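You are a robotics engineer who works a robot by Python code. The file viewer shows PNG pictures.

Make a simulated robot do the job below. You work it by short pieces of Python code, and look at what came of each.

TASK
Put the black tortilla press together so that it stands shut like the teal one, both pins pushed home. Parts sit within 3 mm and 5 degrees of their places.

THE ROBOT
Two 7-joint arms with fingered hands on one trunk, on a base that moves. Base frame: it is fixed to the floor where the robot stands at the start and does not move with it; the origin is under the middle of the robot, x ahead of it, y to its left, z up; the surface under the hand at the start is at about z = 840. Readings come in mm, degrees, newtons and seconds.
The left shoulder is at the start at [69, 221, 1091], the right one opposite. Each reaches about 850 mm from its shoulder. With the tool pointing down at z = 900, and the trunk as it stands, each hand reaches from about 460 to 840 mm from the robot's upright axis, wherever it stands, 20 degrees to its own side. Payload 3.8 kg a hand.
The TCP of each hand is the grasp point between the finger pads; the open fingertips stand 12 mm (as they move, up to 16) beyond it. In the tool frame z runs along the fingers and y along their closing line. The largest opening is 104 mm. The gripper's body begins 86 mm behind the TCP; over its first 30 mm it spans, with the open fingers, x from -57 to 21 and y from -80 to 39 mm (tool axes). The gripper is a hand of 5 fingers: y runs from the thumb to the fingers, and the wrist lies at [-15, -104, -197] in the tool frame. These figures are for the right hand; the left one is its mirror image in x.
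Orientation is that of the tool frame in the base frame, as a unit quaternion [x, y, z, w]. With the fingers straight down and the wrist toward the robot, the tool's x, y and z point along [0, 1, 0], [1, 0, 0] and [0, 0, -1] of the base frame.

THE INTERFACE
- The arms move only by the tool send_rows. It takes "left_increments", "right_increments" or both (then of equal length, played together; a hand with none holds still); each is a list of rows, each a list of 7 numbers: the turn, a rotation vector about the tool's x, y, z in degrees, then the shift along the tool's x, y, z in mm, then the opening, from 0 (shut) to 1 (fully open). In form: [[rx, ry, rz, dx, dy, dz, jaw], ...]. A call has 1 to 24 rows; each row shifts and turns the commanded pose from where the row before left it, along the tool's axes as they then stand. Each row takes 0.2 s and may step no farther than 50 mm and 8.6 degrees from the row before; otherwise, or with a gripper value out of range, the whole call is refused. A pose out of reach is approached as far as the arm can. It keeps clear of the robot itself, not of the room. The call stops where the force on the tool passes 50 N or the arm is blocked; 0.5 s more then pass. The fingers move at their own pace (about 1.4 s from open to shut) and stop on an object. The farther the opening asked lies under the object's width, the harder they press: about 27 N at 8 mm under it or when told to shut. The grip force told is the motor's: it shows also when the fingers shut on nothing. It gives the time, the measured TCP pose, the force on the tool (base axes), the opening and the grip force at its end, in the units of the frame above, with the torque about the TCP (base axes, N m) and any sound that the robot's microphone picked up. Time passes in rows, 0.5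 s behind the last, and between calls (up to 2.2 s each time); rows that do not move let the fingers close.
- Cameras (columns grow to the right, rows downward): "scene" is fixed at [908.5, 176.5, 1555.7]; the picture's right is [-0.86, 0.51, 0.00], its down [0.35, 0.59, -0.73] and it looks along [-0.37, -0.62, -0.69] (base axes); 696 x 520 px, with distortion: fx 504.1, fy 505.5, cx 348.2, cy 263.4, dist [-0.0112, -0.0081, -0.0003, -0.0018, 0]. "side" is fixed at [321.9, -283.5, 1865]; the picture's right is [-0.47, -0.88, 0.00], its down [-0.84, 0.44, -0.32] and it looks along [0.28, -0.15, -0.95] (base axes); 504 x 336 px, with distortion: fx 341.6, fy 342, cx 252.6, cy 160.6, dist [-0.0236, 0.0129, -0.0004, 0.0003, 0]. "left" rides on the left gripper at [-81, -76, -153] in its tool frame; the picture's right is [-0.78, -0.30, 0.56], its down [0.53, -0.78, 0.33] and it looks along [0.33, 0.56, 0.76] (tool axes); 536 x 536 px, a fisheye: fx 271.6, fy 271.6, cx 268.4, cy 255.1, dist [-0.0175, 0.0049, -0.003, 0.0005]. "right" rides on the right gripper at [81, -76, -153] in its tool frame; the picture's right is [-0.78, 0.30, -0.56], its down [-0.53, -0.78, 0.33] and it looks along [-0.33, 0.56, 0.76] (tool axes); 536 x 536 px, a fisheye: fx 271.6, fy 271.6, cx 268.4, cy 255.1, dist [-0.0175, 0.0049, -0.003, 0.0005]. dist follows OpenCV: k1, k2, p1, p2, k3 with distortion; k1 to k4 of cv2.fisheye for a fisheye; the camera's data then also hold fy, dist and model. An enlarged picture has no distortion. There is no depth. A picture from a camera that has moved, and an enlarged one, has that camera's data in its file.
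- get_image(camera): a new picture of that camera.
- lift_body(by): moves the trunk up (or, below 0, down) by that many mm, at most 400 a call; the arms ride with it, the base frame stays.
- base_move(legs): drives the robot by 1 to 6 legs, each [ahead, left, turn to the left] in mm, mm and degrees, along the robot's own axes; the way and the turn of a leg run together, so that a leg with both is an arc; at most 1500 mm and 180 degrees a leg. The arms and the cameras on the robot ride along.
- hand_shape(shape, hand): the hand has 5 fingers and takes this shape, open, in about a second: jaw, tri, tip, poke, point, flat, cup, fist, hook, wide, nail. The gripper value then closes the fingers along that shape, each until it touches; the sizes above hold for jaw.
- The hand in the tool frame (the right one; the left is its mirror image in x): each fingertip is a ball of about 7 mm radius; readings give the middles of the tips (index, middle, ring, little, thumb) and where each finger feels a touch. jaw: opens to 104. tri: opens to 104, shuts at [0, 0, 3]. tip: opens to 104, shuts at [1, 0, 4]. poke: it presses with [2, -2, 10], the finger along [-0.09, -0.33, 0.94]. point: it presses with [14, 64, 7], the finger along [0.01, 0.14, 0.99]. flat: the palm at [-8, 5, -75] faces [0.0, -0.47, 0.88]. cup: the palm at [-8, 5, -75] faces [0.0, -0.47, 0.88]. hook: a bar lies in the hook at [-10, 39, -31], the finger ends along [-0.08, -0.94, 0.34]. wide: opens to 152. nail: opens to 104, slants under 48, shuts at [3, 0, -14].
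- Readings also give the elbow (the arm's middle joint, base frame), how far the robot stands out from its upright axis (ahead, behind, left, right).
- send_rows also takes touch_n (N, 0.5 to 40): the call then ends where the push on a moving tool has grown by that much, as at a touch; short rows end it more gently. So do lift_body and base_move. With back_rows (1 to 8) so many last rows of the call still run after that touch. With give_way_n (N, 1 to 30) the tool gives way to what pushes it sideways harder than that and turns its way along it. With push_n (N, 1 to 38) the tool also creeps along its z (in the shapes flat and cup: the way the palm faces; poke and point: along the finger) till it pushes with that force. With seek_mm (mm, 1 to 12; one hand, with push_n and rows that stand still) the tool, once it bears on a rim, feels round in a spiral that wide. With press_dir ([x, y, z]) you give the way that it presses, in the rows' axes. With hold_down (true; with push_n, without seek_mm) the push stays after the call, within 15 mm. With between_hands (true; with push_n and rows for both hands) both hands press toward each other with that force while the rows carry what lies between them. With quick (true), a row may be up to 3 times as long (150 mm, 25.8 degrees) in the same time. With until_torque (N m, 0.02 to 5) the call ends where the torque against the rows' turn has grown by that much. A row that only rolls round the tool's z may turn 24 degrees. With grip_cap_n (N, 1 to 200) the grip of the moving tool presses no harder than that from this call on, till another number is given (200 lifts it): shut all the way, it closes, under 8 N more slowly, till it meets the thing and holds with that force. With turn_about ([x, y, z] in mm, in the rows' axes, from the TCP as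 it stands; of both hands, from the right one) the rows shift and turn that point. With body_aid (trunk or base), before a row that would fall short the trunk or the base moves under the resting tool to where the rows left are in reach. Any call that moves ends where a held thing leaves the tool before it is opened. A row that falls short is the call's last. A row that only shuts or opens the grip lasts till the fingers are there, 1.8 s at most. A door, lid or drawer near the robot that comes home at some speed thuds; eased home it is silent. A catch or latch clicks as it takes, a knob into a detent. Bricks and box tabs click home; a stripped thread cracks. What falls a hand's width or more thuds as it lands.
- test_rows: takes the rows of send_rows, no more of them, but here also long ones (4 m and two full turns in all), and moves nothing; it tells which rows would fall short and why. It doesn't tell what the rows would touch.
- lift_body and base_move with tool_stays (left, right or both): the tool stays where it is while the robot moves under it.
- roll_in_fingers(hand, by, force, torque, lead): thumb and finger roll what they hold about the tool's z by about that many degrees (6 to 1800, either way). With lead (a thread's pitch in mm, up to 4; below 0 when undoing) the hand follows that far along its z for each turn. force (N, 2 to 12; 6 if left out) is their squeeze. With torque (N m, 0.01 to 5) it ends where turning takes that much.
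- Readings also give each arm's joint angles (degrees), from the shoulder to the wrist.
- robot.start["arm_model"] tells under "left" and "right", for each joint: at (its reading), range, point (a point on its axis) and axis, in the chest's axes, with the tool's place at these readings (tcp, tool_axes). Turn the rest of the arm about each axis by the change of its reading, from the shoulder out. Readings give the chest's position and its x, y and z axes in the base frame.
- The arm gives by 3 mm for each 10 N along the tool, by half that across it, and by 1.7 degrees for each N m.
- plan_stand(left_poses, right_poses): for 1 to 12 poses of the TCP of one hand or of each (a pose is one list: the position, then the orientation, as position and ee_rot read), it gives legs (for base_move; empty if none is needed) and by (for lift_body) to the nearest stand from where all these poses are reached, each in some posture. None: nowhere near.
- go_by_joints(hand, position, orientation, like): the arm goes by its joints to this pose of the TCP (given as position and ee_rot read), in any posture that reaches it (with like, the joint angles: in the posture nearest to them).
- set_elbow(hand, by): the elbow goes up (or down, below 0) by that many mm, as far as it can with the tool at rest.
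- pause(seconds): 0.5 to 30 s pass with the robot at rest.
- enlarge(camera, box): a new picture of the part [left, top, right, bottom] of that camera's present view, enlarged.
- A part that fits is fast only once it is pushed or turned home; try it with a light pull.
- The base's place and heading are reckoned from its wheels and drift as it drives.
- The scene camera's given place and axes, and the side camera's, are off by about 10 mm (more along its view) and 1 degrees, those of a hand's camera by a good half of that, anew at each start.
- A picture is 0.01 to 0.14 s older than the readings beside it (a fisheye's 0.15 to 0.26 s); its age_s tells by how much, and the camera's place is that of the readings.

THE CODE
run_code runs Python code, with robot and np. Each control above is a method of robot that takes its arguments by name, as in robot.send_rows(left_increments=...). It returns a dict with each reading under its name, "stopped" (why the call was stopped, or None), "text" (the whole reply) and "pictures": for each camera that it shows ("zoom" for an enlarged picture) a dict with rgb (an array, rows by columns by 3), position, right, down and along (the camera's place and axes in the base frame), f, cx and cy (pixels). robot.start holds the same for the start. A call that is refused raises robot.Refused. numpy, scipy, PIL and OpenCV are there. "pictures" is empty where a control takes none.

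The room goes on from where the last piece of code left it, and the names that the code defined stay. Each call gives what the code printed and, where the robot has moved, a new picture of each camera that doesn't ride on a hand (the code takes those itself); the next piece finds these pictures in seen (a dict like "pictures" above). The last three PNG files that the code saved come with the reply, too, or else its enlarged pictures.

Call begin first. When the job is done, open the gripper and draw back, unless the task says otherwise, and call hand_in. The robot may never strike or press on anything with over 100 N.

Request:
begin()

```text
The code runs in /workdir/runs/start0.
t: 0.0
left_position: [489.0, -88.8, 1080.8]
left_ee_rot: [0.707, 0.707, 0.001, 0.0]
left_contact_force: [0.1, -0.5, 0.0]
left_torque: [0.02, -0.01, -0.03]
left_width: 103.5
left_gripper_force: 0.1
left_shape: jaw
left_fingertips: [[-6.5, 57.8, 2.0], [10.1, 58.9, 4.7], [28.7, 60.2, 0.2], [43.3, 56.4, -18.5], [0.2, -59.3, 2.3]]
left_joint angles: [102.1, 2.2, -58.9, 93.0, 50.4, -115.2, 71.0]
left_elbow: [361.6, 207.8, 1109.9]
right_position: [344.9, -497.7, 1112.6]
right_ee_rot: [0.708, 0.707, 0.0, 0.0]
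right_contact_force: [0.3, -0.4, 0.0]
right_torque: [-0.01, 0.02, 0.02]
right_width: 103.8
right_gripper_force: 0.0
right_shape: jaw
right_fingertips: [[5.9, 58.3, 3.6], [-10.8, 58.8, 4.6], [-27.8, 58.8, 1.0], [-43.5, 56.8, -19.3], [0.0, -59.4, 2.4]]
right_joint angles: [11.9, 71.1, 60.2, 110.5, 82.6, -115.2, 4.3]
right_elbow: [85.9, -506.4, 1021.2]
trunk travel left (down, up): [-175.0, 281.0]
robot x, y, heading: [1.9, 2.7, 0.1]
stands out: [565.0, 320.0, 291.0, 563.0]
chest position: [29.8, -0.5, 1099.5]
chest axes: [[0.9785, 0.0, -0.2062], [0.0, 1.0, 0.0001], [0.2062, -0.0001, 0.9785]]
at 0 s; pictures: scene, side
```

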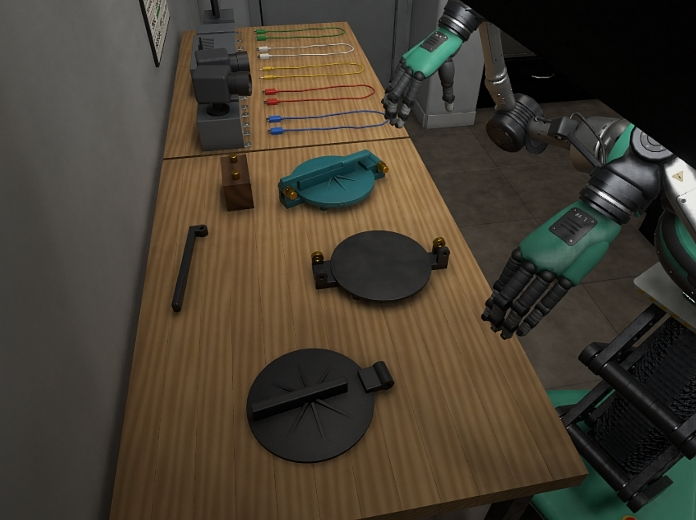

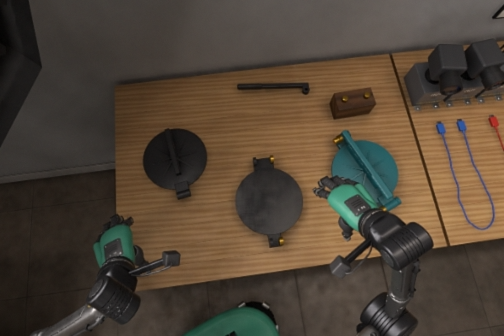

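```python
print(robot.start.keys())
print(robot.start['arm_model'])
from PIL import Image
def save(pic,name):
    Image.fromarray(pic['rgb']).save(name)
r=robot.enlarge(camera='scene',box=[265,130,405,230]); save(r['pictures']['zoom'],'a.png'); print({k:v for k,v in r['pictures']['zoom'].items() if k!='rgb'}, r['pictures']['zoom']['rgb'].shape)
r=robot.enlarge(camera='scene',box=[300,210,460,320]); save(r['pictures']['zoom'],'b.png')
r=robot.enlarge(camera='scene',box=[235,335,405,470]); save(r['pictures']['zoom'],'c.png')
```

```text
dict_keys(['stopped', 'text', 't', 'left_position', 'left_ee_rot', 'left_contact_force', 'left_torque', 'left_width', 'left_gripper_force', 'left_shape', 'left_fingertips', 'left_joint angles', 'left_elbow', 'right_position', 'right_ee_rot', 'right_contact_force', 'right_torque', 'right_width', 'right_gripper_force', 'right_shape', 'right_fingertips', 'right_joint angles', 'right_elbow', 'trunk travel left (down, up)', 'robot x, y, heading', 'stands out', 'chest position', 'chest axes', 'pictures', 'arm_model'])
{'left': {'at': [102.08, 2.19, -58.85, 92.96, 50.36, -115.17, 71.04], 'range': [[-66.0, 170.0], [-23.0, 147.0], [-147.0, 147.0], [2.0, 144.0], [-164.0, 164.0], [-115.0, 115.0], [-172.0, 172.0]], 'point': [[39.7, 152.2, 0.2], [39.7, 221.3, 0.2], [125.3, 224.6, 18.5], [322.8, 207.1, 76.5], [338.2, 117.1, 136.0], [309.9, -73.8, 247.8], [351.4, -73.8, 211.7]], 'axis': [[0.0, -1.0, 0.0001], [-0.2095, 0.0001, 0.9778], [-0.9771, -0.0382, -0.2093], [0.1986, -0.517, -0.8326], [0.1267, 0.8559, -0.5013], [-0.6218, -0.3252, -0.7125], [-0.7534, -0.0002, 0.6576]], 'slides': [False, False, False, False, False, False, False], 'tcp': [452.8, -88.7, 76.3], 'tool_axes': [[-0.0004, 1.0, -0.0001], [0.9786, 0.0004, 0.2059], [0.2059, 0.0, -0.9786]]}, 'right':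 {'at': [11.89, 71.13, 60.24, 110.49, 82.58, -115.17, 4.33], 'range': [[-66.0, 170.0], [-23.0, 147.0], [-147.0, 147.0], [2.0, 144.0], [-164.0, 164.0], [-115.0, 115.0], [-172.0, 172.0]], 'point': [[39.7, -151.9, 0.2], [39.7, -220.9, 0.2], [45.5, -303.8, -27.5], [68.5, -505.6, -65.3], [102.3, -527.5, 36.0], [163.1, -512.3, 250.0], [204.6, -512.3, 213.9]], 'axis': [[0.0, -1.0, 0.0001], [-0.9785, 0.0, -0.2063], [0.0667, -0.9463, -0.3163], [-0.9463, -0.1605, 0.2806], [0.2729, 0.0684, 0.9596], [0.0496, -0.9971, 0.057], [0.7535, -0.0001, -0.6575]], 'slides': [False, False, False, False, False, False, False], 'tcp': [306.0, -497.3, 78.5], 'tool_axes': [[0.0, 1.0, -0.0001], [0.9785, 0.0, 0.2061], [0.2061, -0.0001, -0.9785]]}}
{'position': array([ 908.5,  176.5, 1555.7]), 'right': array([-0.8579,  0.5139,  0.    ]), 'down': array([ 0.3531,  0.5896, -0.7264]), 'along': array([-0.3733, -0.6232, -0.6872]), 'f': 2504.5, 'cx': 413.2, 'cy': 672.0, 'age_s': 0.094} (517, 696, 3)
at 0 s; pictures: a.png, b.png, c.png
```

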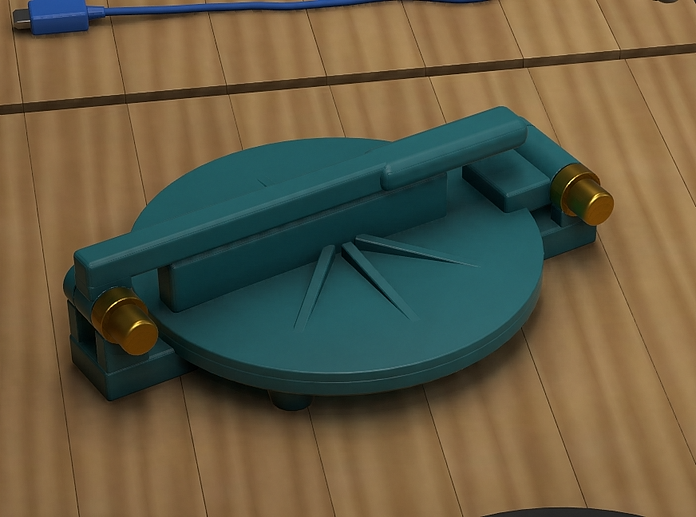

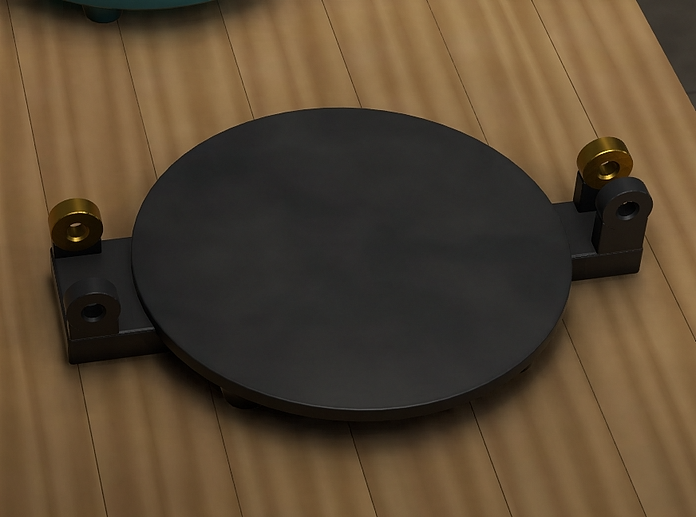

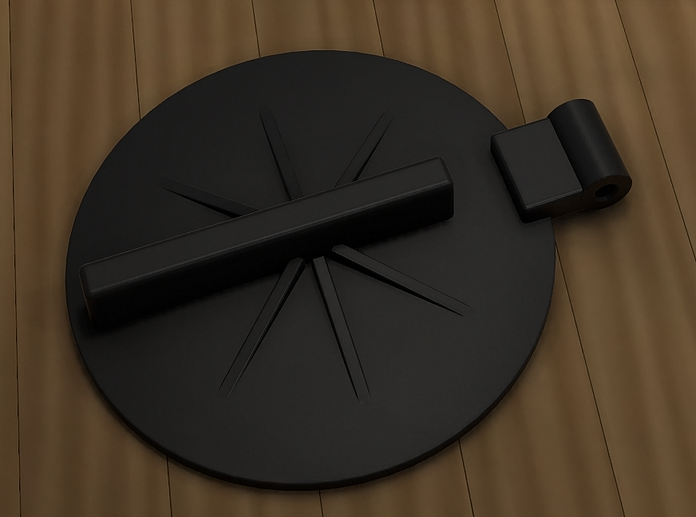

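```python
r=robot.enlarge(camera='scene',box=[140,210,250,320]); save(r['pictures']['zoom'],'a.png')
r=robot.enlarge(camera='scene',box=[195,140,285,220]); save(r['pictures']['zoom'],'b.png')
r=robot.enlarge(camera='side',box=[220,70,420,260]); save(r['pictures']['zoom'],'c.png')
```

```text
at 0 s; pictures: a.png, b.png, c.png
```

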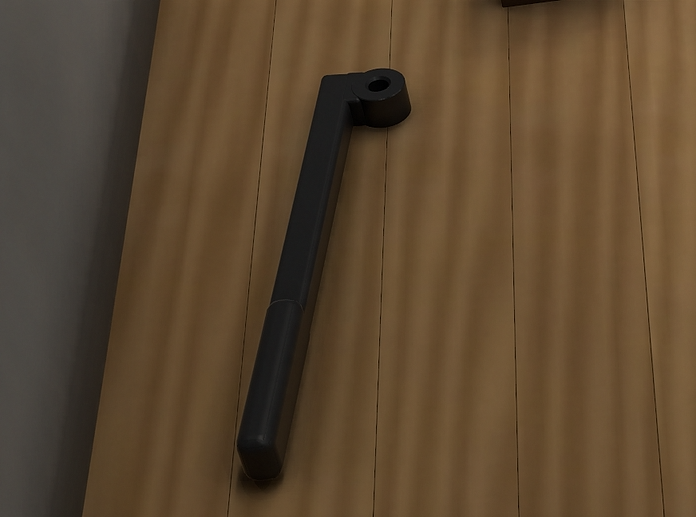

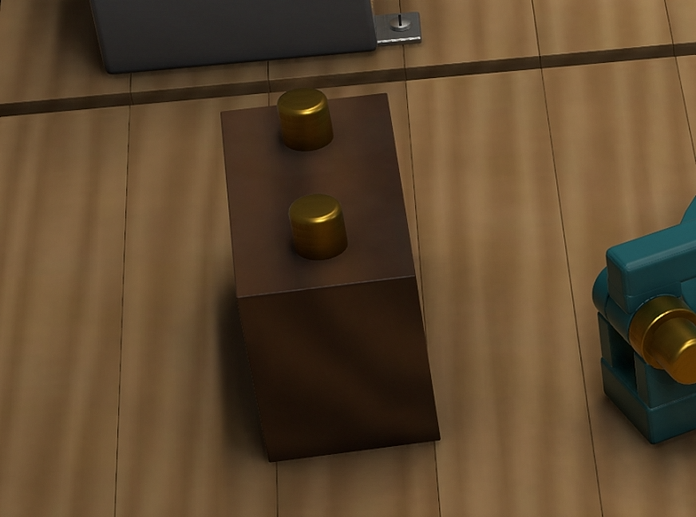

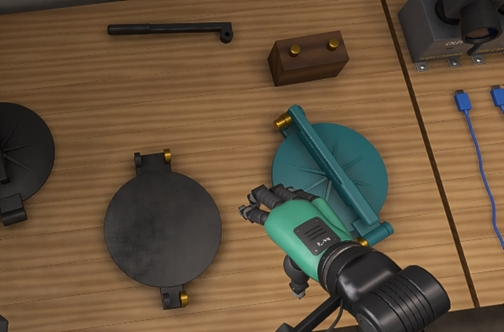

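```python
import time, cv2
from scipy.spatial.transform import Rotation as Rot
np.set_printoptions(precision=2,suppress=True,linewidth=160)
for k,p in robot.start['pictures'].items(): print(k,{a:b for a,b in p.items() if a!='rgb'})
def camR(p):
    M=np.array([p['right'],p['down'],p['along']],float).T
    u,s,vt=np.linalg.svd(M); return u@vt
def Kof(p): return np.array([[p['f'],0,p['cx']],[0,p.get('fy',p['f']),p['cy']],[0,0,1.]])
def ray(p,uv):
    uv=np.array(uv,float).reshape(-1,1,2); K=Kof(p)
    if 'dist' in p and p['dist'] is not None:
        if 'fish' in str(p.get('model','')): n=cv2.fisheye.undistortPoints(uv,K,np.array(p['dist'],float))
        else: n=cv2.undistortPoints(uv,K,np.array(p['dist'],float))
    else: n=(uv-[p['cx'],p['cy']])/[K[0,0],K[1,1]]
    n=n.reshape(-1,2); d=np.c_[n,np.ones(len(n))]@camR(p).T
    d/=np.linalg.norm(d,axis=1)[:,None]
    return d if len(d)>1 else d[0]
def onz(p,uv,z):
    d=ray(p,uv); o=np.array(p['position'],float)
    return o+d*((z-o[2])/d[...,2])[...,None]
def proj(p,X):
    X=np.array(X,float).reshape(-1,3); c=(X-np.array(p['position']))@camR(p); K=Kof(p)
    if 'dist' in p and p['dist'] is not None:
        if 'fish' in str(p.get('model','')): uv,_=cv2.fisheye.projectPoints(c.reshape(-1,1,3),np.zeros(3),np.zeros(3),K,np.array(p['dist'],float))
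        else: uv,_=cv2.projectPoints(c.reshape(-1,1,3),np.zeros(3),np.zeros(3),K,np.array(p['dist'],float))
        uv=uv.reshape(-1,2)
    else: uv=c[:,:2]/c[:,2:]*[K[0,0],K[1,1]]+[p['cx'],p['cy']]
    return uv if len(uv)>1 else uv[0]
def tri(obs):
    A=np.zeros((3,3));b=np.zeros(3)
    for p,uv in obs:
        d=ray(p,uv);M=np.eye(3)-np.outer(d,d);A+=M;b+=M@np.array(p['position'])
    X=np.linalg.solve(A,b)
    return X,[round(float(np.linalg.norm(np.cross(ray(p,uv),X-np.array(p['position'])))),1) for p,uv in obs]
S=robot.start['pictures']['scene'];D=robot.start['pictures']['side']
for n,a,b in [('eye far',(317,257),(272,159)),('eye near',(439,242),(282,242)),('pin1',(236,173),(344,98)),('pin2',(234,157),(365,95)),('lever eye',(201,229),(306,90)),('lid',(312,395),(175,157))]:
    print(n,tri([(S,a),(D,b)]))
for n,a in [('tab',(588,476)),('tab',(412,137)),('tab',(163,160))]: print(onz(S,a,840))
```

```text
scene {'position': array([ 908.5,  176.5, 1555.7]), 'right': array([-0.86,  0.51,  0.  ]), 'down': array([ 0.35,  0.59, -0.73]), 'along': array([-0.37, -0.62, -0.69]), 'f': 504.1, 'cx': 348.2, 'cy': 263.4, 'fy': 505.5, 'dist': array([-0.01, -0.01, -0.  , -0.  ,  0.  ]), 'model': 'radial', 'age_s': 0.094}
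right {'position': array([ 269.8, -417. , 1265.7]), 'right': array([ 0.3 , -0.78,  0.56]), 'down': array([-0.78, -0.53, -0.33]), 'along': array([ 0.56, -0.33, -0.76]), 'f': 271.6, 'cx': 268.4, 'cy': 255.1, 'fy': 271.6, 'dist': array([-0.02,  0.  , -0.  ,  0.  ]), 'model': 'fisheye', 'age_s': 0.18}
left {'position': array([ 413.1, -168.5, 1232.7]), 'right': array([-0.29, -0.78, -0.56]), 'down': array([-0.78,  0.53, -0.33]), 'along': array([ 0.56,  0.33, -0.76]), 'f': 271.6, 'cx': 268.4, 'cy': 255.1, 'fy': 271.6, 'dist': array([-0.02,  0.  , -0.  ,  0.  ]), 'model': 'fisheye', 'age_s': 0.193}
side {'position': array([ 321.9, -283.5, 1865. ]), 'right': array([-0.47, -0.88,  0.  ]), 'down': array([-0.84,  0.44, -0.32]), 'along': array([ 0.28, -0.15, -0.95]), 'f': 341.6, 'cx': 252.6, 'cy': 160.6, 'fy': 342.0, 'dist': array([-0.02,  0.01, -0.  ,  0.  ,  0.  ]), 'model': 'radial', 'age_s': 0.081}
eye far (array([ 586.3 , -488.62,  878.71]), [3.8, 3.8])
eye near (array([ 356.72, -393.39,  886.09]), [3.8, 3.8])
pin1 (array([ 638.41, -764.19,  937.91]), [4.9, 4.9])
pin2 (array([ 617.54, -827.05,  938.39]), [4.2, 4.2])
lever eye (array([ 750.29, -709.5 ,  863.1 ]), [2.5, 2.5])
lid (array([ 737.07, -228.3 ,  861.43]), [4.3, 4.3])
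[451.48  85.62 840.  ]
[ 100.54 -822.73  840.  ]
[  735.19 -1062.84   840.  ]
at 0 s; pictures: none, as the robot has not moved
```

```python
r=robot.get_image(camera='right'); R0=r['pictures']['right']; save(R0,'a.png')
r=robot.get_image(camera='left'); L0=r['pictures']['left']; save(L0,'b.png')
np.set_printoptions(precision=4)
print({a:b for a,b in R0.items() if a!='rgb'}); print({a:b for a,b in L0.items() if a!='rgb'}); print(r.keys())
np.set_printoptions(precision=2)
```

```text
{'position': array([ 269.8, -417. , 1265.7]), 'right': array([ 0.2963, -0.7761,  0.5565]), 'down': array([-0.777 , -0.5347, -0.3321]), 'along': array([ 0.5554, -0.3341, -0.7616]), 'f': 271.6, 'cx': 268.4, 'cy': 255.1, 'fy': 271.6, 'dist': array([-0.0175,  0.0049, -0.003 ,  0.0005]), 'model': 'fisheye', 'age_s': 0.18}
{'position': array([ 413.1, -168.5, 1232.7]), 'right': array([-0.2945, -0.7772, -0.5562]), 'down': array([-0.7777,  0.5331, -0.3331]), 'along': array([ 0.5554,  0.3344, -0.7614]), 'f': 271.6, 'cx': 268.4, 'cy': 255.1, 'fy': 271.6, 'dist': array([-0.0175,  0.0049, -0.003 ,  0.0005]), 'model': 'fisheye', 'age_s': 0.193}
dict_keys(['stopped', 'text', 'taken', 'pictures'])
at 0 s; pictures: a.png, b.png
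```

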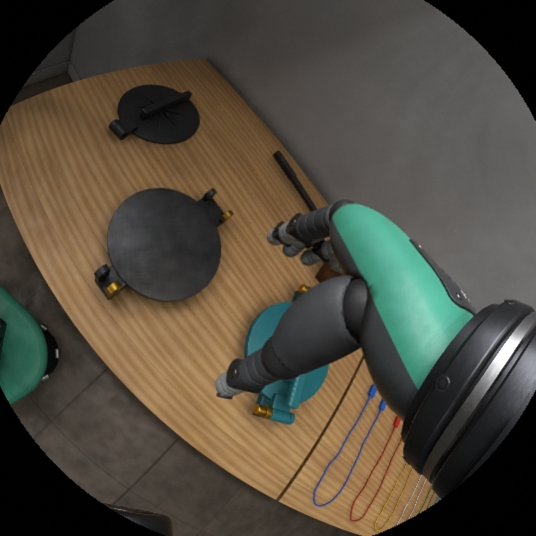

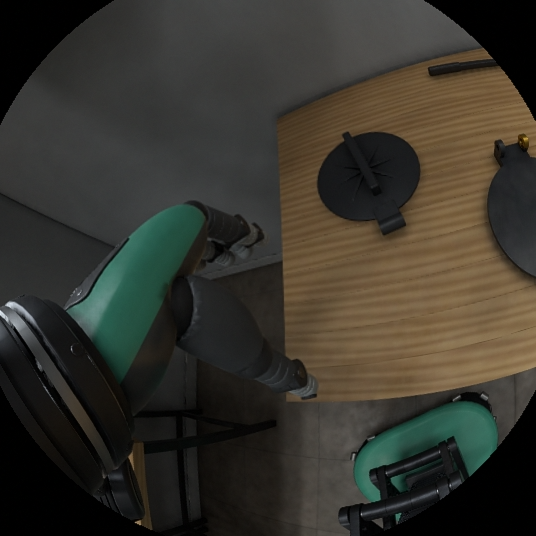

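```python
Z={}
def zoom(cam,box,name=None):
    r=robot.enlarge(camera=cam,box=[int(round(b)) for b in box]); p=r['pictures']['zoom']
    if name: save(p,name+'.png'); Z[name]=p
    return p
p=zoom('right',[85,165,245,325],'r_base'); print({a:b for a,b in p.items() if a!='rgb'},p['rgb'].shape)
p=zoom('right',[220,280,370,430],'r_teal')
p=zoom('left',[305,115,435,245],'l_lid')
```

```text
{'position': array([ 269.8, -417. , 1265.7]), 'right': array([ 0.3 , -0.78,  0.56]), 'down': array([-0.78, -0.53, -0.33]), 'along': array([ 0.56, -0.33, -0.76]), 'f': 700.0, 'cx': 596.2, 'cy': 303.1, 'age_s': 0.18} (536, 536, 3)
at 0 s; pictures: r_base.png, r_teal.png, l_lid.png
```

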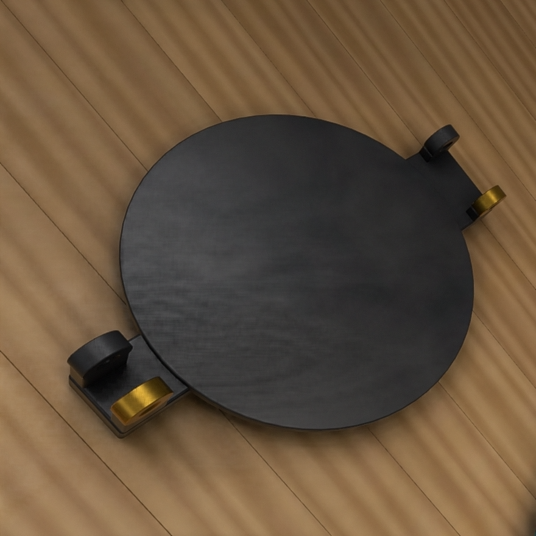

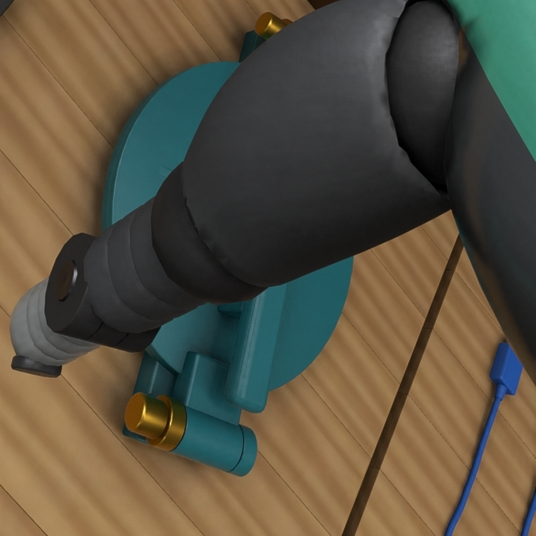

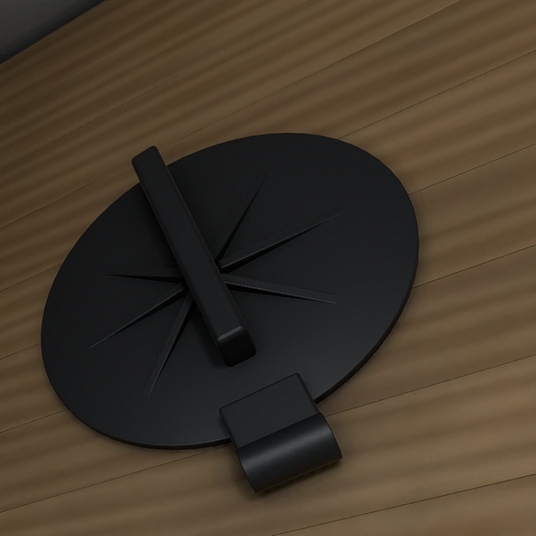

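```python
from scipy.optimize import least_squares
ST=dict(robot.start)
AM=robot.start['arm_model']
def upd(r):
    for k,v in r.items():
        if k not in('pictures',): ST[k]=v
    return r
def T(R,p):
    M=np.eye(4);M[:3,:3]=R;M[:3,3]=p;return M
def orth(M):
    u,s,vt=np.linalg.svd(np.array(M,float));return u@vt
def pose(h,st=None):
    st=st or ST
    return T(Rot.from_quat(st[h+'_ee_rot']).as_matrix(),st[h+'_position'])
def chest(st=None):
    st=st or ST
    return T(orth(np.array(st['chest axes']).T),st['chest position'])
def rodr(a,t):
    K=np.array([[0,-a[2],a[1]],[a[2],0,-a[0]],[-a[1],a[0],0]]);return np.eye(3)+np.sin(t)*K+(1-np.cos(t))*K@K
AX={h:[np.array(a)/np.linalg.norm(a) for a in AM[h]['axis']] for h in AM}
PT={h:np.array(AM[h]['point']) for h in AM}
T0={h:T(orth(np.array(AM[h]['tool_axes']).T),AM[h]['tcp']) for h in AM}
def fk(h,q,C=None,full=False):
    M=chest() if C is None else C.copy()
    dq=np.radians(np.array(q)-AM[h]['at']); pts=[];axs=[]
    for i in range(7):
        pts.append(M[:3,:3]@PT[h][i]+M[:3,3]);axs.append(M[:3,:3]@AX[h][i])
        R=rodr(AX[h][i],dq[i]); M=M@T(R,PT[h][i]-R@PT[h][i])
    M=M@T0[h]
    return (M,np.array(pts),np.array(axs)) if full else M
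for h in AM: print(fk(h,ST[h+'_joint angles']),pose(h),sep='\n')
def ik(h,G,q0,C=None,margin=3,it=80):
    lo,hi=np.array(AM[h]['range']).T; lo=lo+margin;hi=hi-margin
    q=np.clip(np.array(q0,float),lo,hi); C=chest() if C is None else C
    for _ in range(it):
        M,P,A=fk(h,q,C,True)
        e=np.r_[(G[:3,3]-M[:3,3])/200,Rot.from_matrix(G[:3,:3]@M[:3,:3].T).as_rotvec()]
        if np.linalg.norm(e)<1e-3: break
        J=np.r_[np.cross(A,M[:3,3]-P).T/200,A.T]
        w=np.ones(7)
        for _2 in range(3):
            Jw=J*w
            d=np.degrees(Jw.T@np.linalg.solve(Jw@Jw.T+1e-3*np.eye(6),e))
            bad=((q<=lo+1e-6)&(d<0))|((q>=hi-1e-6)&(d>0))
            if not bad.any(): break
            w[bad]=0
        m=np.abs(d).max()
        if m>20:d*=20/m
        q=np.clip(q+d,lo,hi)
    return q,np.linalg.norm(e)
def iks(h,G,C=None,n=20,margin=3,seed=0):
    rng=np.random.default_rng(seed); lo,hi=np.array(AM[h]['range']).T; out=[]
    for i in range(n):
        q,e=ik(h,G,ST[h+'_joint angles'] if i==0 else rng.uniform(lo,hi),C,margin,50)
        if e<3e-3: out.append((round(float(np.minimum(q-lo,hi-q).min()),0),q.round(0),fk(h,q,C,True)[1][3].round(0)))
    out.sort(key=lambda t:-t[0]); return out
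def Rdown(yaw):
    c,s=np.cos(np.radians(yaw)),np.sin(np.radians(yaw))
    return np.array([[-s,c,0],[c,s,0],[0,0,-1.]]).T
def rot(ax,deg): 
    ax=np.array(ax,float); return rodr(ax/np.linalg.norm(ax),np.radians(deg))
print(Rdown(0))
p=Z['l_lid']
a=onz(p,(146,150),872);b=onz(p,(232,335),872);print(a,b,np.degrees(np.arctan2(*(a-b)[1::-1])))
p=Z['r_base']
for uv in [(98,350),(140,396),(441,136),(490,197)]: print(onz(p,uv,895))
```

```text
[[   0.      1.     -0.    488.33]
 [   1.     -0.      0.    -89.1 ]
 [   0.     -0.     -1.   1080.59]
 [   0.      0.      0.      1.  ]]
[[  -0.     1.     0.   489. ]
 [   1.    -0.     0.   -88.8]
 [   0.     0.    -1.  1080.8]
 [   0.     0.     0.     1. ]]
[[  -0.      1.     -0.    345.36]
 [   1.      0.      0.   -497.68]
 [   0.     -0.     -1.   1112.83]
 [   0.      0.      0.      1.  ]]
[[   0.     1.     0.   344.9]
 [   1.    -0.     0.  -497.7]
 [   0.     0.    -1.  1112.6]
 [   0.     0.     0.     1. ]]
[[-0.  1.  0.]
 [ 1.  0.  0.]
 [ 0.  0. -1.]]
[ 812.59 -253.18  872.  ] [ 668.59 -224.68  872.  ] -11.196204695913824
[ 361.67 -359.65  895.  ]
[ 352.02 -385.01  895.  ]
[ 580.45 -432.79  895.  ]
[ 562.48 -480.01  895.  ]
at 0 s; pictures: none, as the robot has not moved
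```

```python
t0=time.time()
C=chest()
for z in (880,):
  for pos in [(500,-250),(550,0),(650,-250),(700,0),(550,200),(450,-450),(780,-200)]:
    row=[]
    for yaw in range(-135,181,45):
        s=iks('right',T(Rdown(yaw),[*pos,z]),n=5)
        row.append('%d:%s'%(yaw,s[0][0] if s else '-'))
    print(pos,z,row)
print(time.time()-t0)
```

```text
(500, -250) 880 ['-135:6.0', '-90:7.0', '-45:11.0', '0:17.0', '45:29.0', '90:21.0', '135:6.0', '180:4.0']
(550, 0) 880 ['-135:-', '-90:-', '-45:-', '0:-', '45:-', '90:-', '135:9.0', '180:-']
(650, -250) 880 ['-135:-', '-90:4.0', '-45:3.0', '0:5.0', '45:12.0', '90:10.0', '135:-', '180:-']
(700, 0) 880 ['-135:-', '-90:-', '-45:-', '0:-', '45:-', '90:-', '135:-', '180:-']
(550, 200) 880 ['-135:-', '-90:-', '-45:-', '0:-', '45:-', '90:-', '135:-', '180:-']
(450, -450) 880 ['-135:15.0', '-90:22.0', '-45:19.0', '0:25.0', '45:35.0', '90:21.0', '135:9.0', '180:9.0']
(780, -200) 880 ['-135:-', '-90:-', '-45:-', '0:8.0', '45:-', '90:-', '135:-', '180:-']
11.578823328018188
at 0 s; pictures: none, as the robot has not moved
```

```python
def pq(M): return [float(x) for x in M[:3,3]]+[float(x) for x in Rot.from_matrix(M[:3,:3]).as_quat()]
HD=-21.1
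U=np.array([np.cos(np.radians(HD)),np.sin(np.radians(HD)),0]);V=np.array([-U[1],U[0],0]);EZ=np.array([0,0,1.])
def uvz(u,v,z): return U*u+V*v+EZ*z
def touv(p): p=np.array(p); return np.array([p@U,p@V,p[...,2]]).T
r=robot.plan_stand(right_poses=[pq(T(Rdown(HD),uvz(975,-300,850)))]);print(r['text'])
r=robot.plan_stand(left_poses=[pq(T(Rdown(HD),uvz(975,-250,850)))]);print(r['text'])
r=robot.plan_stand(left_poses=[pq(T(Rdown(-101),uvz(770,52,865)))]);print(r['text'])
r=robot.test_rows(right_increments=[[0,0,0,0,0,10,1]]);print(r)
```

```text
legs: [[225.0, -225.0, 0.0]]
by: 0.0
legs: [[150.0, -450.0, 0.0], [0.0, 0.0, -30.0]]
by: 0.0
legs: [[225.0, -225.0, 0.0]]
by: 0.0
{'stopped': None, 'text': 'every row is in reach\nright fingertips at the last pose, as now bent (base frame): [[404.0, -491.0, 1100.0], [405.0, -508.0, 1099.0], [405.0, -525.0, 1103.0], [403.0, -540.0, 1122.0], [287.0, -497.0, 1101.0]]', 'every row is in reach': '', 'right fingertips at the last pose, as now bent (base frame)': [[404.0, -491.0, 1100.0], [405.0, -508.0, 1099.0], [405.0, -525.0, 1103.0], [403.0, -540.0, 1122.0], [287.0, -497.0, 1101.0]], 'pictures': {}}
at 0 s; pictures: scene, side
```

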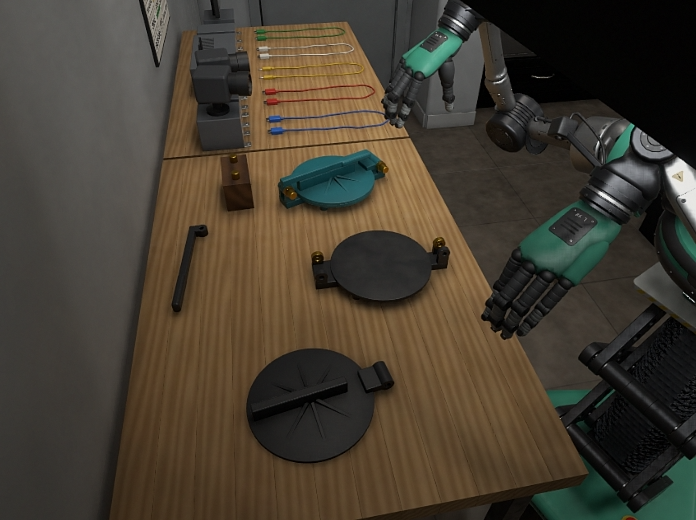

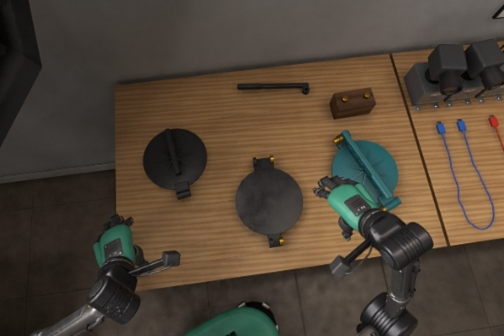

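```python
def show(r=None,hs=('left','right')):
    s=ST
    if r is not None and r.get('stopped'): print('STOPPED:',r['stopped'])
    for h in hs:
        print(h,'uvz',touv(s[h+'_position']),'F',s[h+'_contact_force'],'Tq',s[h+'_torque'],'w',s[h+'_width'],'g',s[h+'_gripper_force'],'q',np.round(s[h+'_joint angles']).astype(int))
    if r is not None:
        for k in r:
            if 'sound' in k or 'touch' in k or 'heard' in k: print(k,r[k])
r=upd(robot.base_move(legs=[[0,0,-21.2],[50,-150,0]]));print(r['text'])
```

```text
t: 3.2
left_position: [415.3, -415.7, 1080.6]
left_ee_rot: [0.826, 0.564, 0.0, -0.001]
left_contact_force: [-0.2, 0.3, 0.1]
left_torque: [0.04, -0.01, -0.02]
left_width: 103.5
left_gripper_force: 0.0
left_shape: jaw
left_fingertips: [[-6.5, 57.8, 2.0], [10.1, 58.9, 4.7], [28.7, 60.2, 0.2], [43.3, 56.4, -18.5], [0.2, -59.3, 2.3]]
left_joint angles: [102.1, 2.2, -58.9, 93.0, 50.4, -115.2, 71.0]
left_elbow: [405.5, -95.0, 1109.1]
right_position: [132.8, -744.9, 1113.1]
right_ee_rot: [0.826, 0.563, 0.0, -0.001]
right_contact_force: [0.3, 0.1, -0.8]
right_torque: [-0.04, 0.01, -0.02]
right_width: 104.0
right_gripper_force: 0.0
right_shape: jaw
right_fingertips: [[5.9, 58.3, 3.6], [-10.8, 58.8, 4.6], [-27.8, 58.8, 1.0], [-43.5, 56.8, -19.3], [0.0, -59.4, 2.4]]
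right_joint angles: [11.9, 71.2, 60.2, 110.5, 82.6, -115.2, 4.4]
right_elbow: [-114.8, -655.9, 1021.5]
trunk travel left (down, up): [-175.0, 281.0]
robot x, y, heading: [-5.7, -154.2, -21.3]
stands out: [565.0, 373.0, 358.0, 562.0]
chest position: [21.5, -165.2, 1098.4]
chest axes: [[0.9115, -0.3562, -0.2058], [0.3638, 0.9315, -0.0007], [0.1919, -0.0743, 0.9786]]
at 3 s; pictures: scene, side
```

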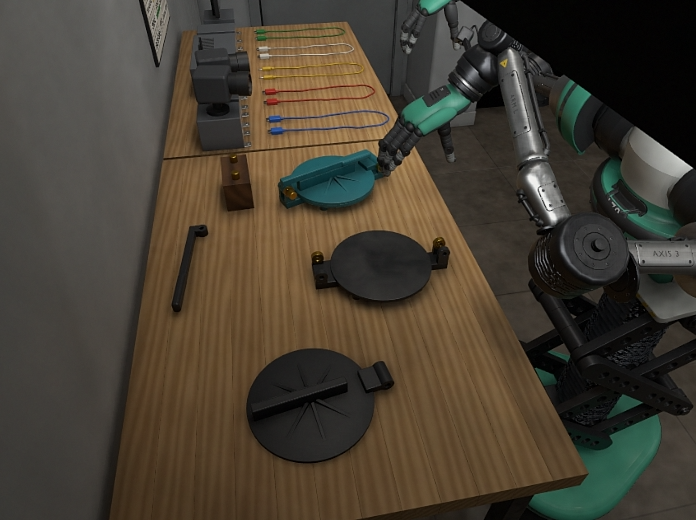

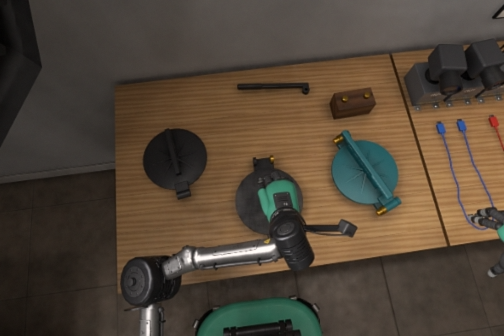

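```python
JAW={'left':1.0,'right':1.0}
def Rt(yaw): return Rdown(HD+yaw)
def P(R,u,v,z): return T(R,uvz(u,v,z))
def interp(A,B,n):
    rv=Rot.from_matrix(A[:3,:3].T@B[:3,:3]).as_rotvec()
    return [T(A[:3,:3]@Rot.from_rotvec(rv*i/n).as_matrix(),A[:3,3]+(B[:3,3]-A[:3,3])*i/n) for i in range(1,n+1)]
def nsteps(A,B,mm,deg):
    d=np.linalg.norm(B[:3,3]-A[:3,3]);a=np.degrees(Rot.from_matrix(A[:3,:3].T@B[:3,:3]).magnitude())
    return max(1,int(np.ceil(max(d/mm,a/deg)-1e-6)))
def torows(A,path,jaw):
    rows=[]
    for B in path:
        rv=np.degrees(Rot.from_matrix(A[:3,:3].T@B[:3,:3]).as_rotvec()); d=A[:3,:3].T@(B[:3,3]-A[:3,3])
        rows.append([float(x) for x in (*rv,*d,jaw)]);A=B
    return rows
def mkpath(A,Gs,mm,deg):
    if isinstance(Gs,np.ndarray) and Gs.ndim==2: Gs=[Gs]
    path=[]
    for G in Gs:
        path+=interp(A,G,nsteps(A,G,mm,deg));A=G
    return path
def err(h,G):
    M=pose(h); return touv(G[:3,3]-M[:3,3]),np.degrees(Rot.from_matrix(G[:3,:3]@M[:3,:3].T).magnitude()).round(2)
def test(h,Gs,A=None,mm=50,deg=8.5):
    A0=pose(h); Gs=[Gs] if isinstance(Gs,np.ndarray) else Gs
    path=mkpath(A0,Gs,mm,deg)
    while len(path)>24: mm*=1.3;deg*=1.3;path=mkpath(A0,Gs,mm,deg)
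    r=robot.test_rows(**{h+'_increments':torows(A0,path,JAW[h])}); print(h,len(path),'rows:',r['text'].split('\n'+h+' fingertips')[0]); return 'every row is in reach' in r['text']
def move(h,Gs,jaw=None,mm=35,deg=7,quiet=False,**kw):
    if jaw is not None: JAW[h]=jaw
    A=pose(h); path=mkpath(A,Gs,mm,deg); rows=torows(A,path,JAW[h])
    for i in range(0,len(rows),24):
        r=upd(robot.send_rows(**{h+'_increments':rows[i:i+24]},**kw))
        if r['stopped']: break
    if not quiet or r['stopped']: show(r,(h,)); print('   err',*err(h,path[-1]))
    return r
def pic(cam,name=None):
    p=robot.get_image(camera=cam)['pictures'][cam]
    if cam in('left','right'): p['tcp']=pose(cam);p['cam']=cam
    if name: save(p,name+'.png');Z[name]=p
    return p
def zoom(cam,box,name=None):
    r=robot.enlarge(camera=cam,box=[int(round(b)) for b in box]); p=r['pictures']['zoom']
    if cam in('left','right'): p['tcp']=pose(cam)
    p['cam']=cam
    if name: save(p,name+'.png'); Z[name]=p
    return p
GL=P(Rt(-45),640,130,1040); GR=P(Rt(30),540,-430,1030)
test('left',GL);test('right',GR)
for h,G in(('left',GL),('right',GR)):
    for s in iks(h,G,n=8): print(h,s)
```

```text
left 8 rows: every row is in reach
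right 6 rows: every row is in reach
left (24.0, array([ 84.,  51., -37.,  84.,  85., -91., -18.]), array([ 398.,  157., 1052.]))
left (20.0, array([-34., 123.,  53.,  84., -51.,  61., 152.]), array([ 354.,  190., 1203.]))
left (20.0, array([-33., 124.,  52.,  84., -51.,  60., 152.]), array([ 354.,  190., 1205.]))
left (6.0, array([ 150.,  -17.,  133.,   84., -101.,  -78.,  -96.]), array([ 306., -110., 1289.]))
left (3.0, array([ 156.,  -10.,  144.,   84., -112.,  -70.,  -94.]), array([ 302.,  -74., 1312.]))
right (30.0, array([  4., 112.,  21., 114., 115., -55.,  -0.]), array([ -79., -650., 1204.]))
right (5.0, array([ 12., 129.,   4., 114., -44.,  42., 167.]), array([ -76., -605., 1278.]))
right (3.0, array([ 12., 127.,   6., 114., -47.,  43., 169.]), array([ -78., -610., 1271.]))
at 3 s; pictures: scene, side
```

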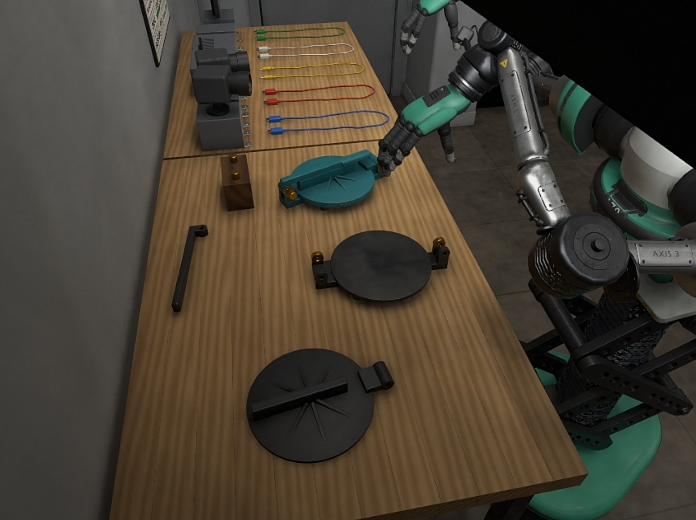

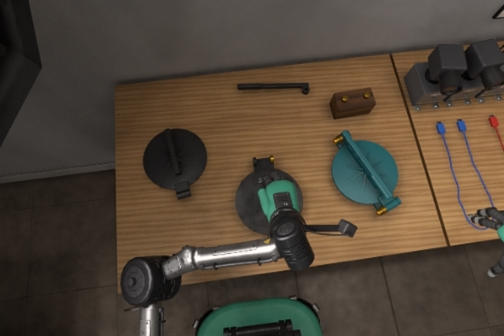

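```python
move('left',GL);move('right',GR)
pic('left','L1');pic('right','R1')
```

```text
left uvz [ 639.75  128.74 1040.4 ] F [0.4, 0.0, -0.3] Tq [0.0, 0.0, 0.02] w 103.5 g 0.0 q [ 88  54 -45  84  90 -87 -19]
   err [ 0.25  1.26 -0.4 ] 0.28
right uvz [ 539.07 -428.14 1029.  ] F [-0.3, -0.7, 0.2] Tq [-0.02, -0.01, 0.04] w 104.0 g 0.1 q [ -6 106  33 115 108 -59   3]
   err [ 0.93 -1.86  1.  ] 0.29
at 8 s; pictures: scene, side, L1.png, R1.png
```

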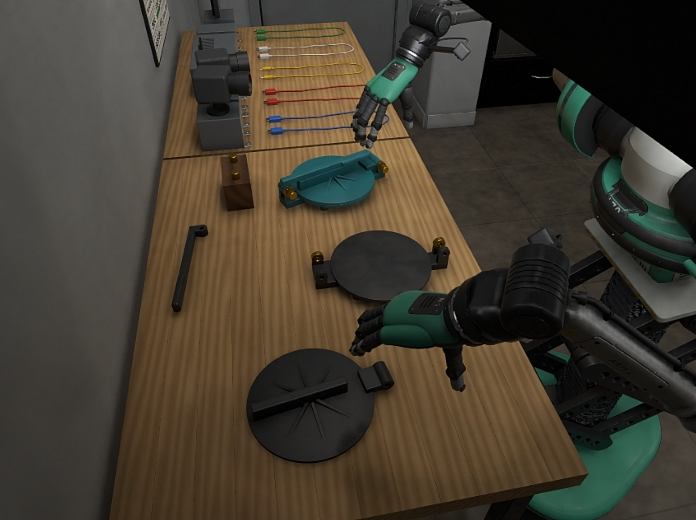

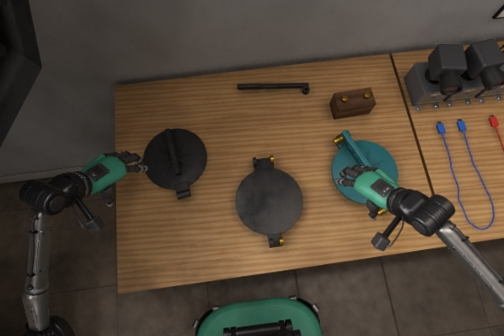

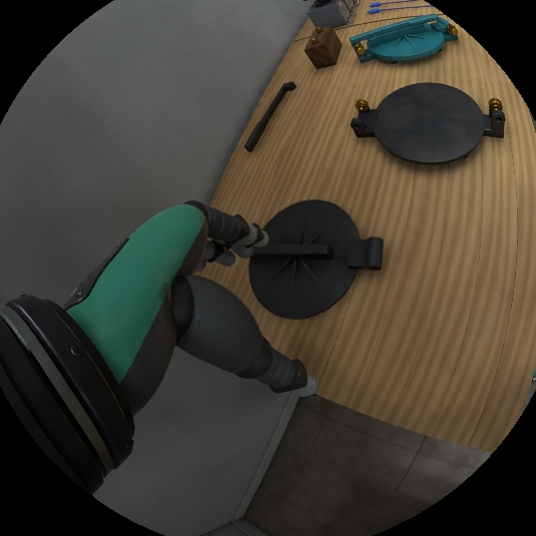

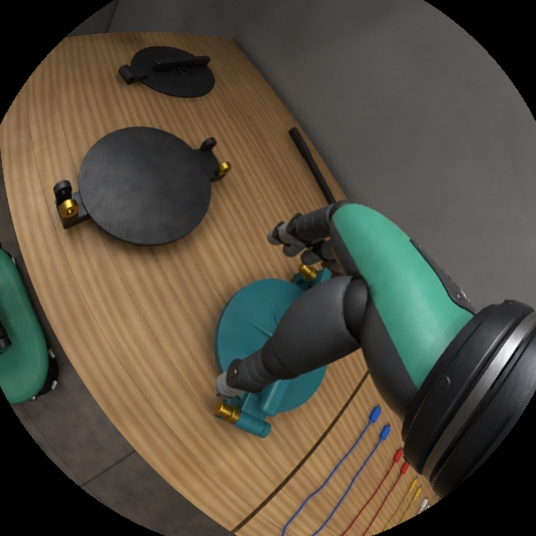

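```python
CAMT={}
for h,p in(('left',Z['L1']),('right',Z['R1'])):
    CAMT[h]=np.linalg.inv(p['tcp'])@T(camR(p),p['position']); print(h,CAMT[h])
FISH={k:R0[k] for k in('f','fy','cx','cy','dist','model')}
def setpose(p,M):
    p=dict(p);p['position']=M[:3,3].copy();p['right']=M[:3,0].copy();p['down']=M[:3,1].copy();p['along']=M[:3,2].copy();return p
def camnow(cam):
    if cam=='scene':return S
    if cam=='side':return D
    return setpose(FISH,pose(cam)@CAMT[cam])
def bright(img,g=0.55):
    return (255*(img/255.)**g).astype(np.uint8)
def look(cam,X,half,name=None,up=None,N=720,g=0.6):
    c=camnow(cam); X=np.array(X,float); d=X-c['position'];L=np.linalg.norm(d);d/=L
    if up is None: up=EZ if abs(d[2])<0.9 else U
    rt=np.cross(d,up);rt/=np.linalg.norm(rt);dn=np.cross(d,rt)
    ring=[X+half*1.15*(np.cos(a)*rt+np.sin(a)*dn) for a in np.linspace(0,2*np.pi,16,endpoint=False)]
    uv=proj(c,ring);lo=uv.min(0);hi=uv.max(0);H,W=(536,536) if cam in('left','right') else c['rgb'].shape[:2]
    box=[max(0,lo[0]),max(0,lo[1]),min(W,hi[0]),min(H,hi[1])]
    z=zoom(cam,box)
    Rz=camR(z);Rv=np.array([rt,dn,d]).T;f=N/2*L/half
    Rn=camR(c)
    Rrel=Rn.T@Rv   # virtual camera in the camera's own axes
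    Kv=np.array([[f,0,(N-1)/2],[0,f,(N-1)/2],[0,0,1]]); Kz=Kof(z)
    Hm=Kz@Rrel@np.linalg.inv(Kv)
    img=cv2.warpPerspective(z['rgb'],Hm,(N,N),flags=cv2.INTER_CUBIC|cv2.WARP_INVERSE_MAP)
    v=setpose({'f':f,'cx':(N-1)/2,'cy':(N-1)/2,'rgb':img,'cam':cam,'Rrel':Rrel,'raw':z},T(Rv,c['position']))
    if cam in('left','right'): v['tcp']=pose(cam)
    if name: Z[name]=v; Image.fromarray(bright(img,g)).save(name+'.png')
    return v
v=look('right',uvz(475,-240,885),45,'R1n');print({k:x for k,x in v['raw'].items() if k not in('rgb','tcp')})
look('right',uvz(715,-240,880),55,'R1f');look('left',uvz(640,-545,880),160,'L1t');
```

```text
left [[  -0.78    0.53    0.34  -81.41]
 [  -0.29   -0.78    0.55  -77.08]
 [   0.56    0.33    0.76 -152.75]
 [   0.      0.      0.      1.  ]]
right [[  -0.78   -0.53   -0.34   80.64]
 [   0.29   -0.78    0.56  -76.16]
 [  -0.56    0.33    0.76 -152.54]
 [   0.      0.      0.      1.  ]]
{'position': array([ 260.4, -525.5, 1181.1]), 'right': array([ 0.41, -0.72,  0.56]), 'down': array([-0.68, -0.65, -0.33]), 'along': array([ 0.6 , -0.25, -0.76]), 'f': 863.2, 'cx': 1077.3, 'cy': 476.3, 'age_s': 0.168, 'cam': 'right'}
at 8 s; pictures: R1n.png, R1f.png, L1t.png
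```

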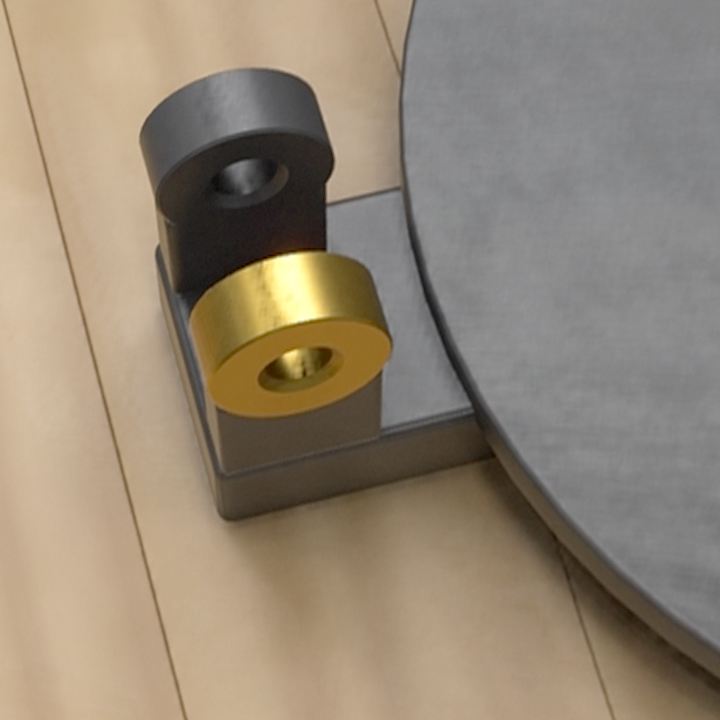

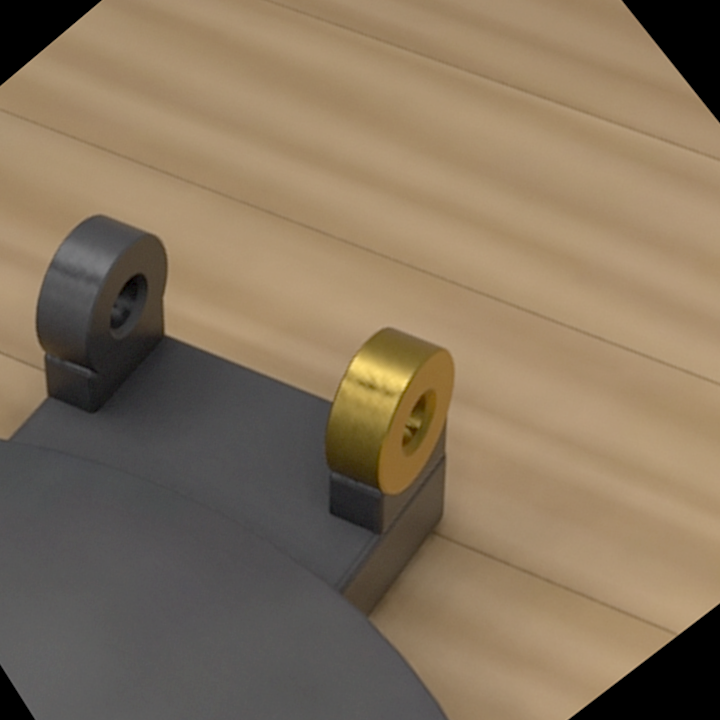

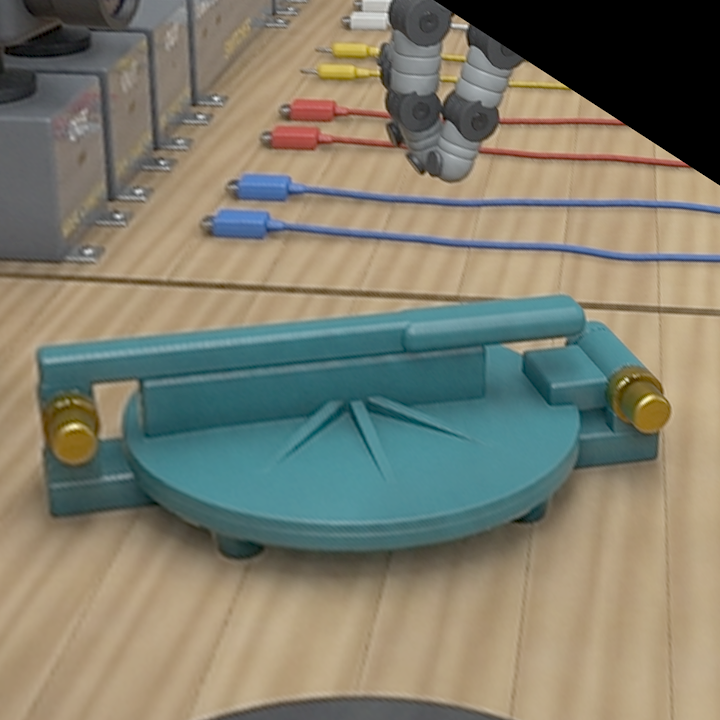

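```python
NOM={'left':T(orth(np.array([[-0.78,-0.30,0.56],[0.53,-0.78,0.33],[0.33,0.56,0.76]]).T),[-81,-76,-153]),
     'right':T(orth(np.array([[-0.78,0.30,-0.56],[-0.53,-0.78,0.33],[-0.33,0.56,0.76]]).T),[81,-76,-153])}
VIEWS=[]
def inview(cam,X,lim=235):
    c=camnow(cam); uv=proj(c,X); return np.hypot(uv[0]-268,uv[1]-260)<lim and (X-c['position'])@c['along']>0
def grab(cam,tag):
    out=[]
    for nm,X,hf in(('near',uvz(475,-240,880),40),('far',uvz(712,-241,875),50),('disc',uvz(595,-241,865),105)):
        if inview(cam,X):
            v=look(cam,X,hf); v['tag']=tag;v['what']=nm; v['st']={k:ST[k] for k in ST if k.startswith(cam) or k.startswith('chest')}; VIEWS.append(v);out.append(v)
    return out
def sheet(vs,name,cols=4,s=300):
    ims=[cv2.resize(bright(v['rgb'] if isinstance(v,dict) else v,0.6),(s,s),interpolation=cv2.INTER_AREA) for v in vs]
    while len(ims)%cols: ims.append(np.zeros_like(ims[0]))
    Image.fromarray(np.vstack([np.hstack(ims[i:i+cols]) for i in range(0,len(ims),cols)])).save(name+'.png')
grab('right','r1');grab('left','l1')
def Rins(th): # pin pose: closing line along U, tool z tilted th from +V downwards
    z=V*np.cos(np.radians(th))-EZ*np.sin(np.radians(th)); return np.array([np.cross(U,z),U,z]).T
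plan=[P(Rt(90),660,-360,980),P(Rins(45),680,-400,980),P(Rt(0),650,-330,970),P(Rt(-40),640,-380,980)]
for i,G in enumerate(plan):
    if test('right',G):
        move('right',G); grab('right','r%d'%(i+2))
sheet(VIEWS,'a',cols=6,s=200)
print([(v['tag'],v['what']) for v in VIEWS])
```

```text
right 8 rows: every row is in reach
right uvz [ 662.01 -359.8   981.3 ] F [0.1, 1.6, 0.0] Tq [0.0, 0.02, 0.04] w 104.0 g 0.0 q [-57 143  64  56 147 -81 -78]
   err [-2.01 -0.2  -1.3 ] 0.36
right 12 rows: every row is in reach
right uvz [ 677.74 -399.72  979.6 ] F [0.2, 0.0, 0.4] Tq [0.0, 0.0, -0.03] w 104.0 g 0.1 q [-45 118  47  86 148 -33   6]
   err [ 2.26 -0.28  0.4 ] 0.3
right 6 rows: every row is in reach
right uvz [ 650.92 -331.07  968.6 ] F [-0.5, -0.4, -0.5] Tq [0.0, -0.02, -0.01] w 104.0 g 0.1 q [-24 147  33 102  97 -41  59]
   err [-0.92  1.07  1.4 ] 0.48
right 5 rows: every row is in reach
right uvz [ 640.16 -379.27  980.  ] F [0.9, -0.9, -1.0] Tq [0.02, 0.03, 0.0] w 104.0 g 0.1 q [-33 142  47 100  84 -74  95]
   err [-0.16 -0.73  0.  ] 0.59
[('r1', 'near'), ('r1', 'far'), ('r1', 'disc'), ('l1', 'far'), ('l1', 'disc'), ('r2', 'near'), ('r2', 'far'), ('r2', 'disc'), ('r3', 'far'), ('r3', 'disc'), ('r4', 'far'), ('r4', 'disc'), ('r5', 'far'), ('r5', 'disc')]
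at 17 s; pictures: scene, side, a.png
```

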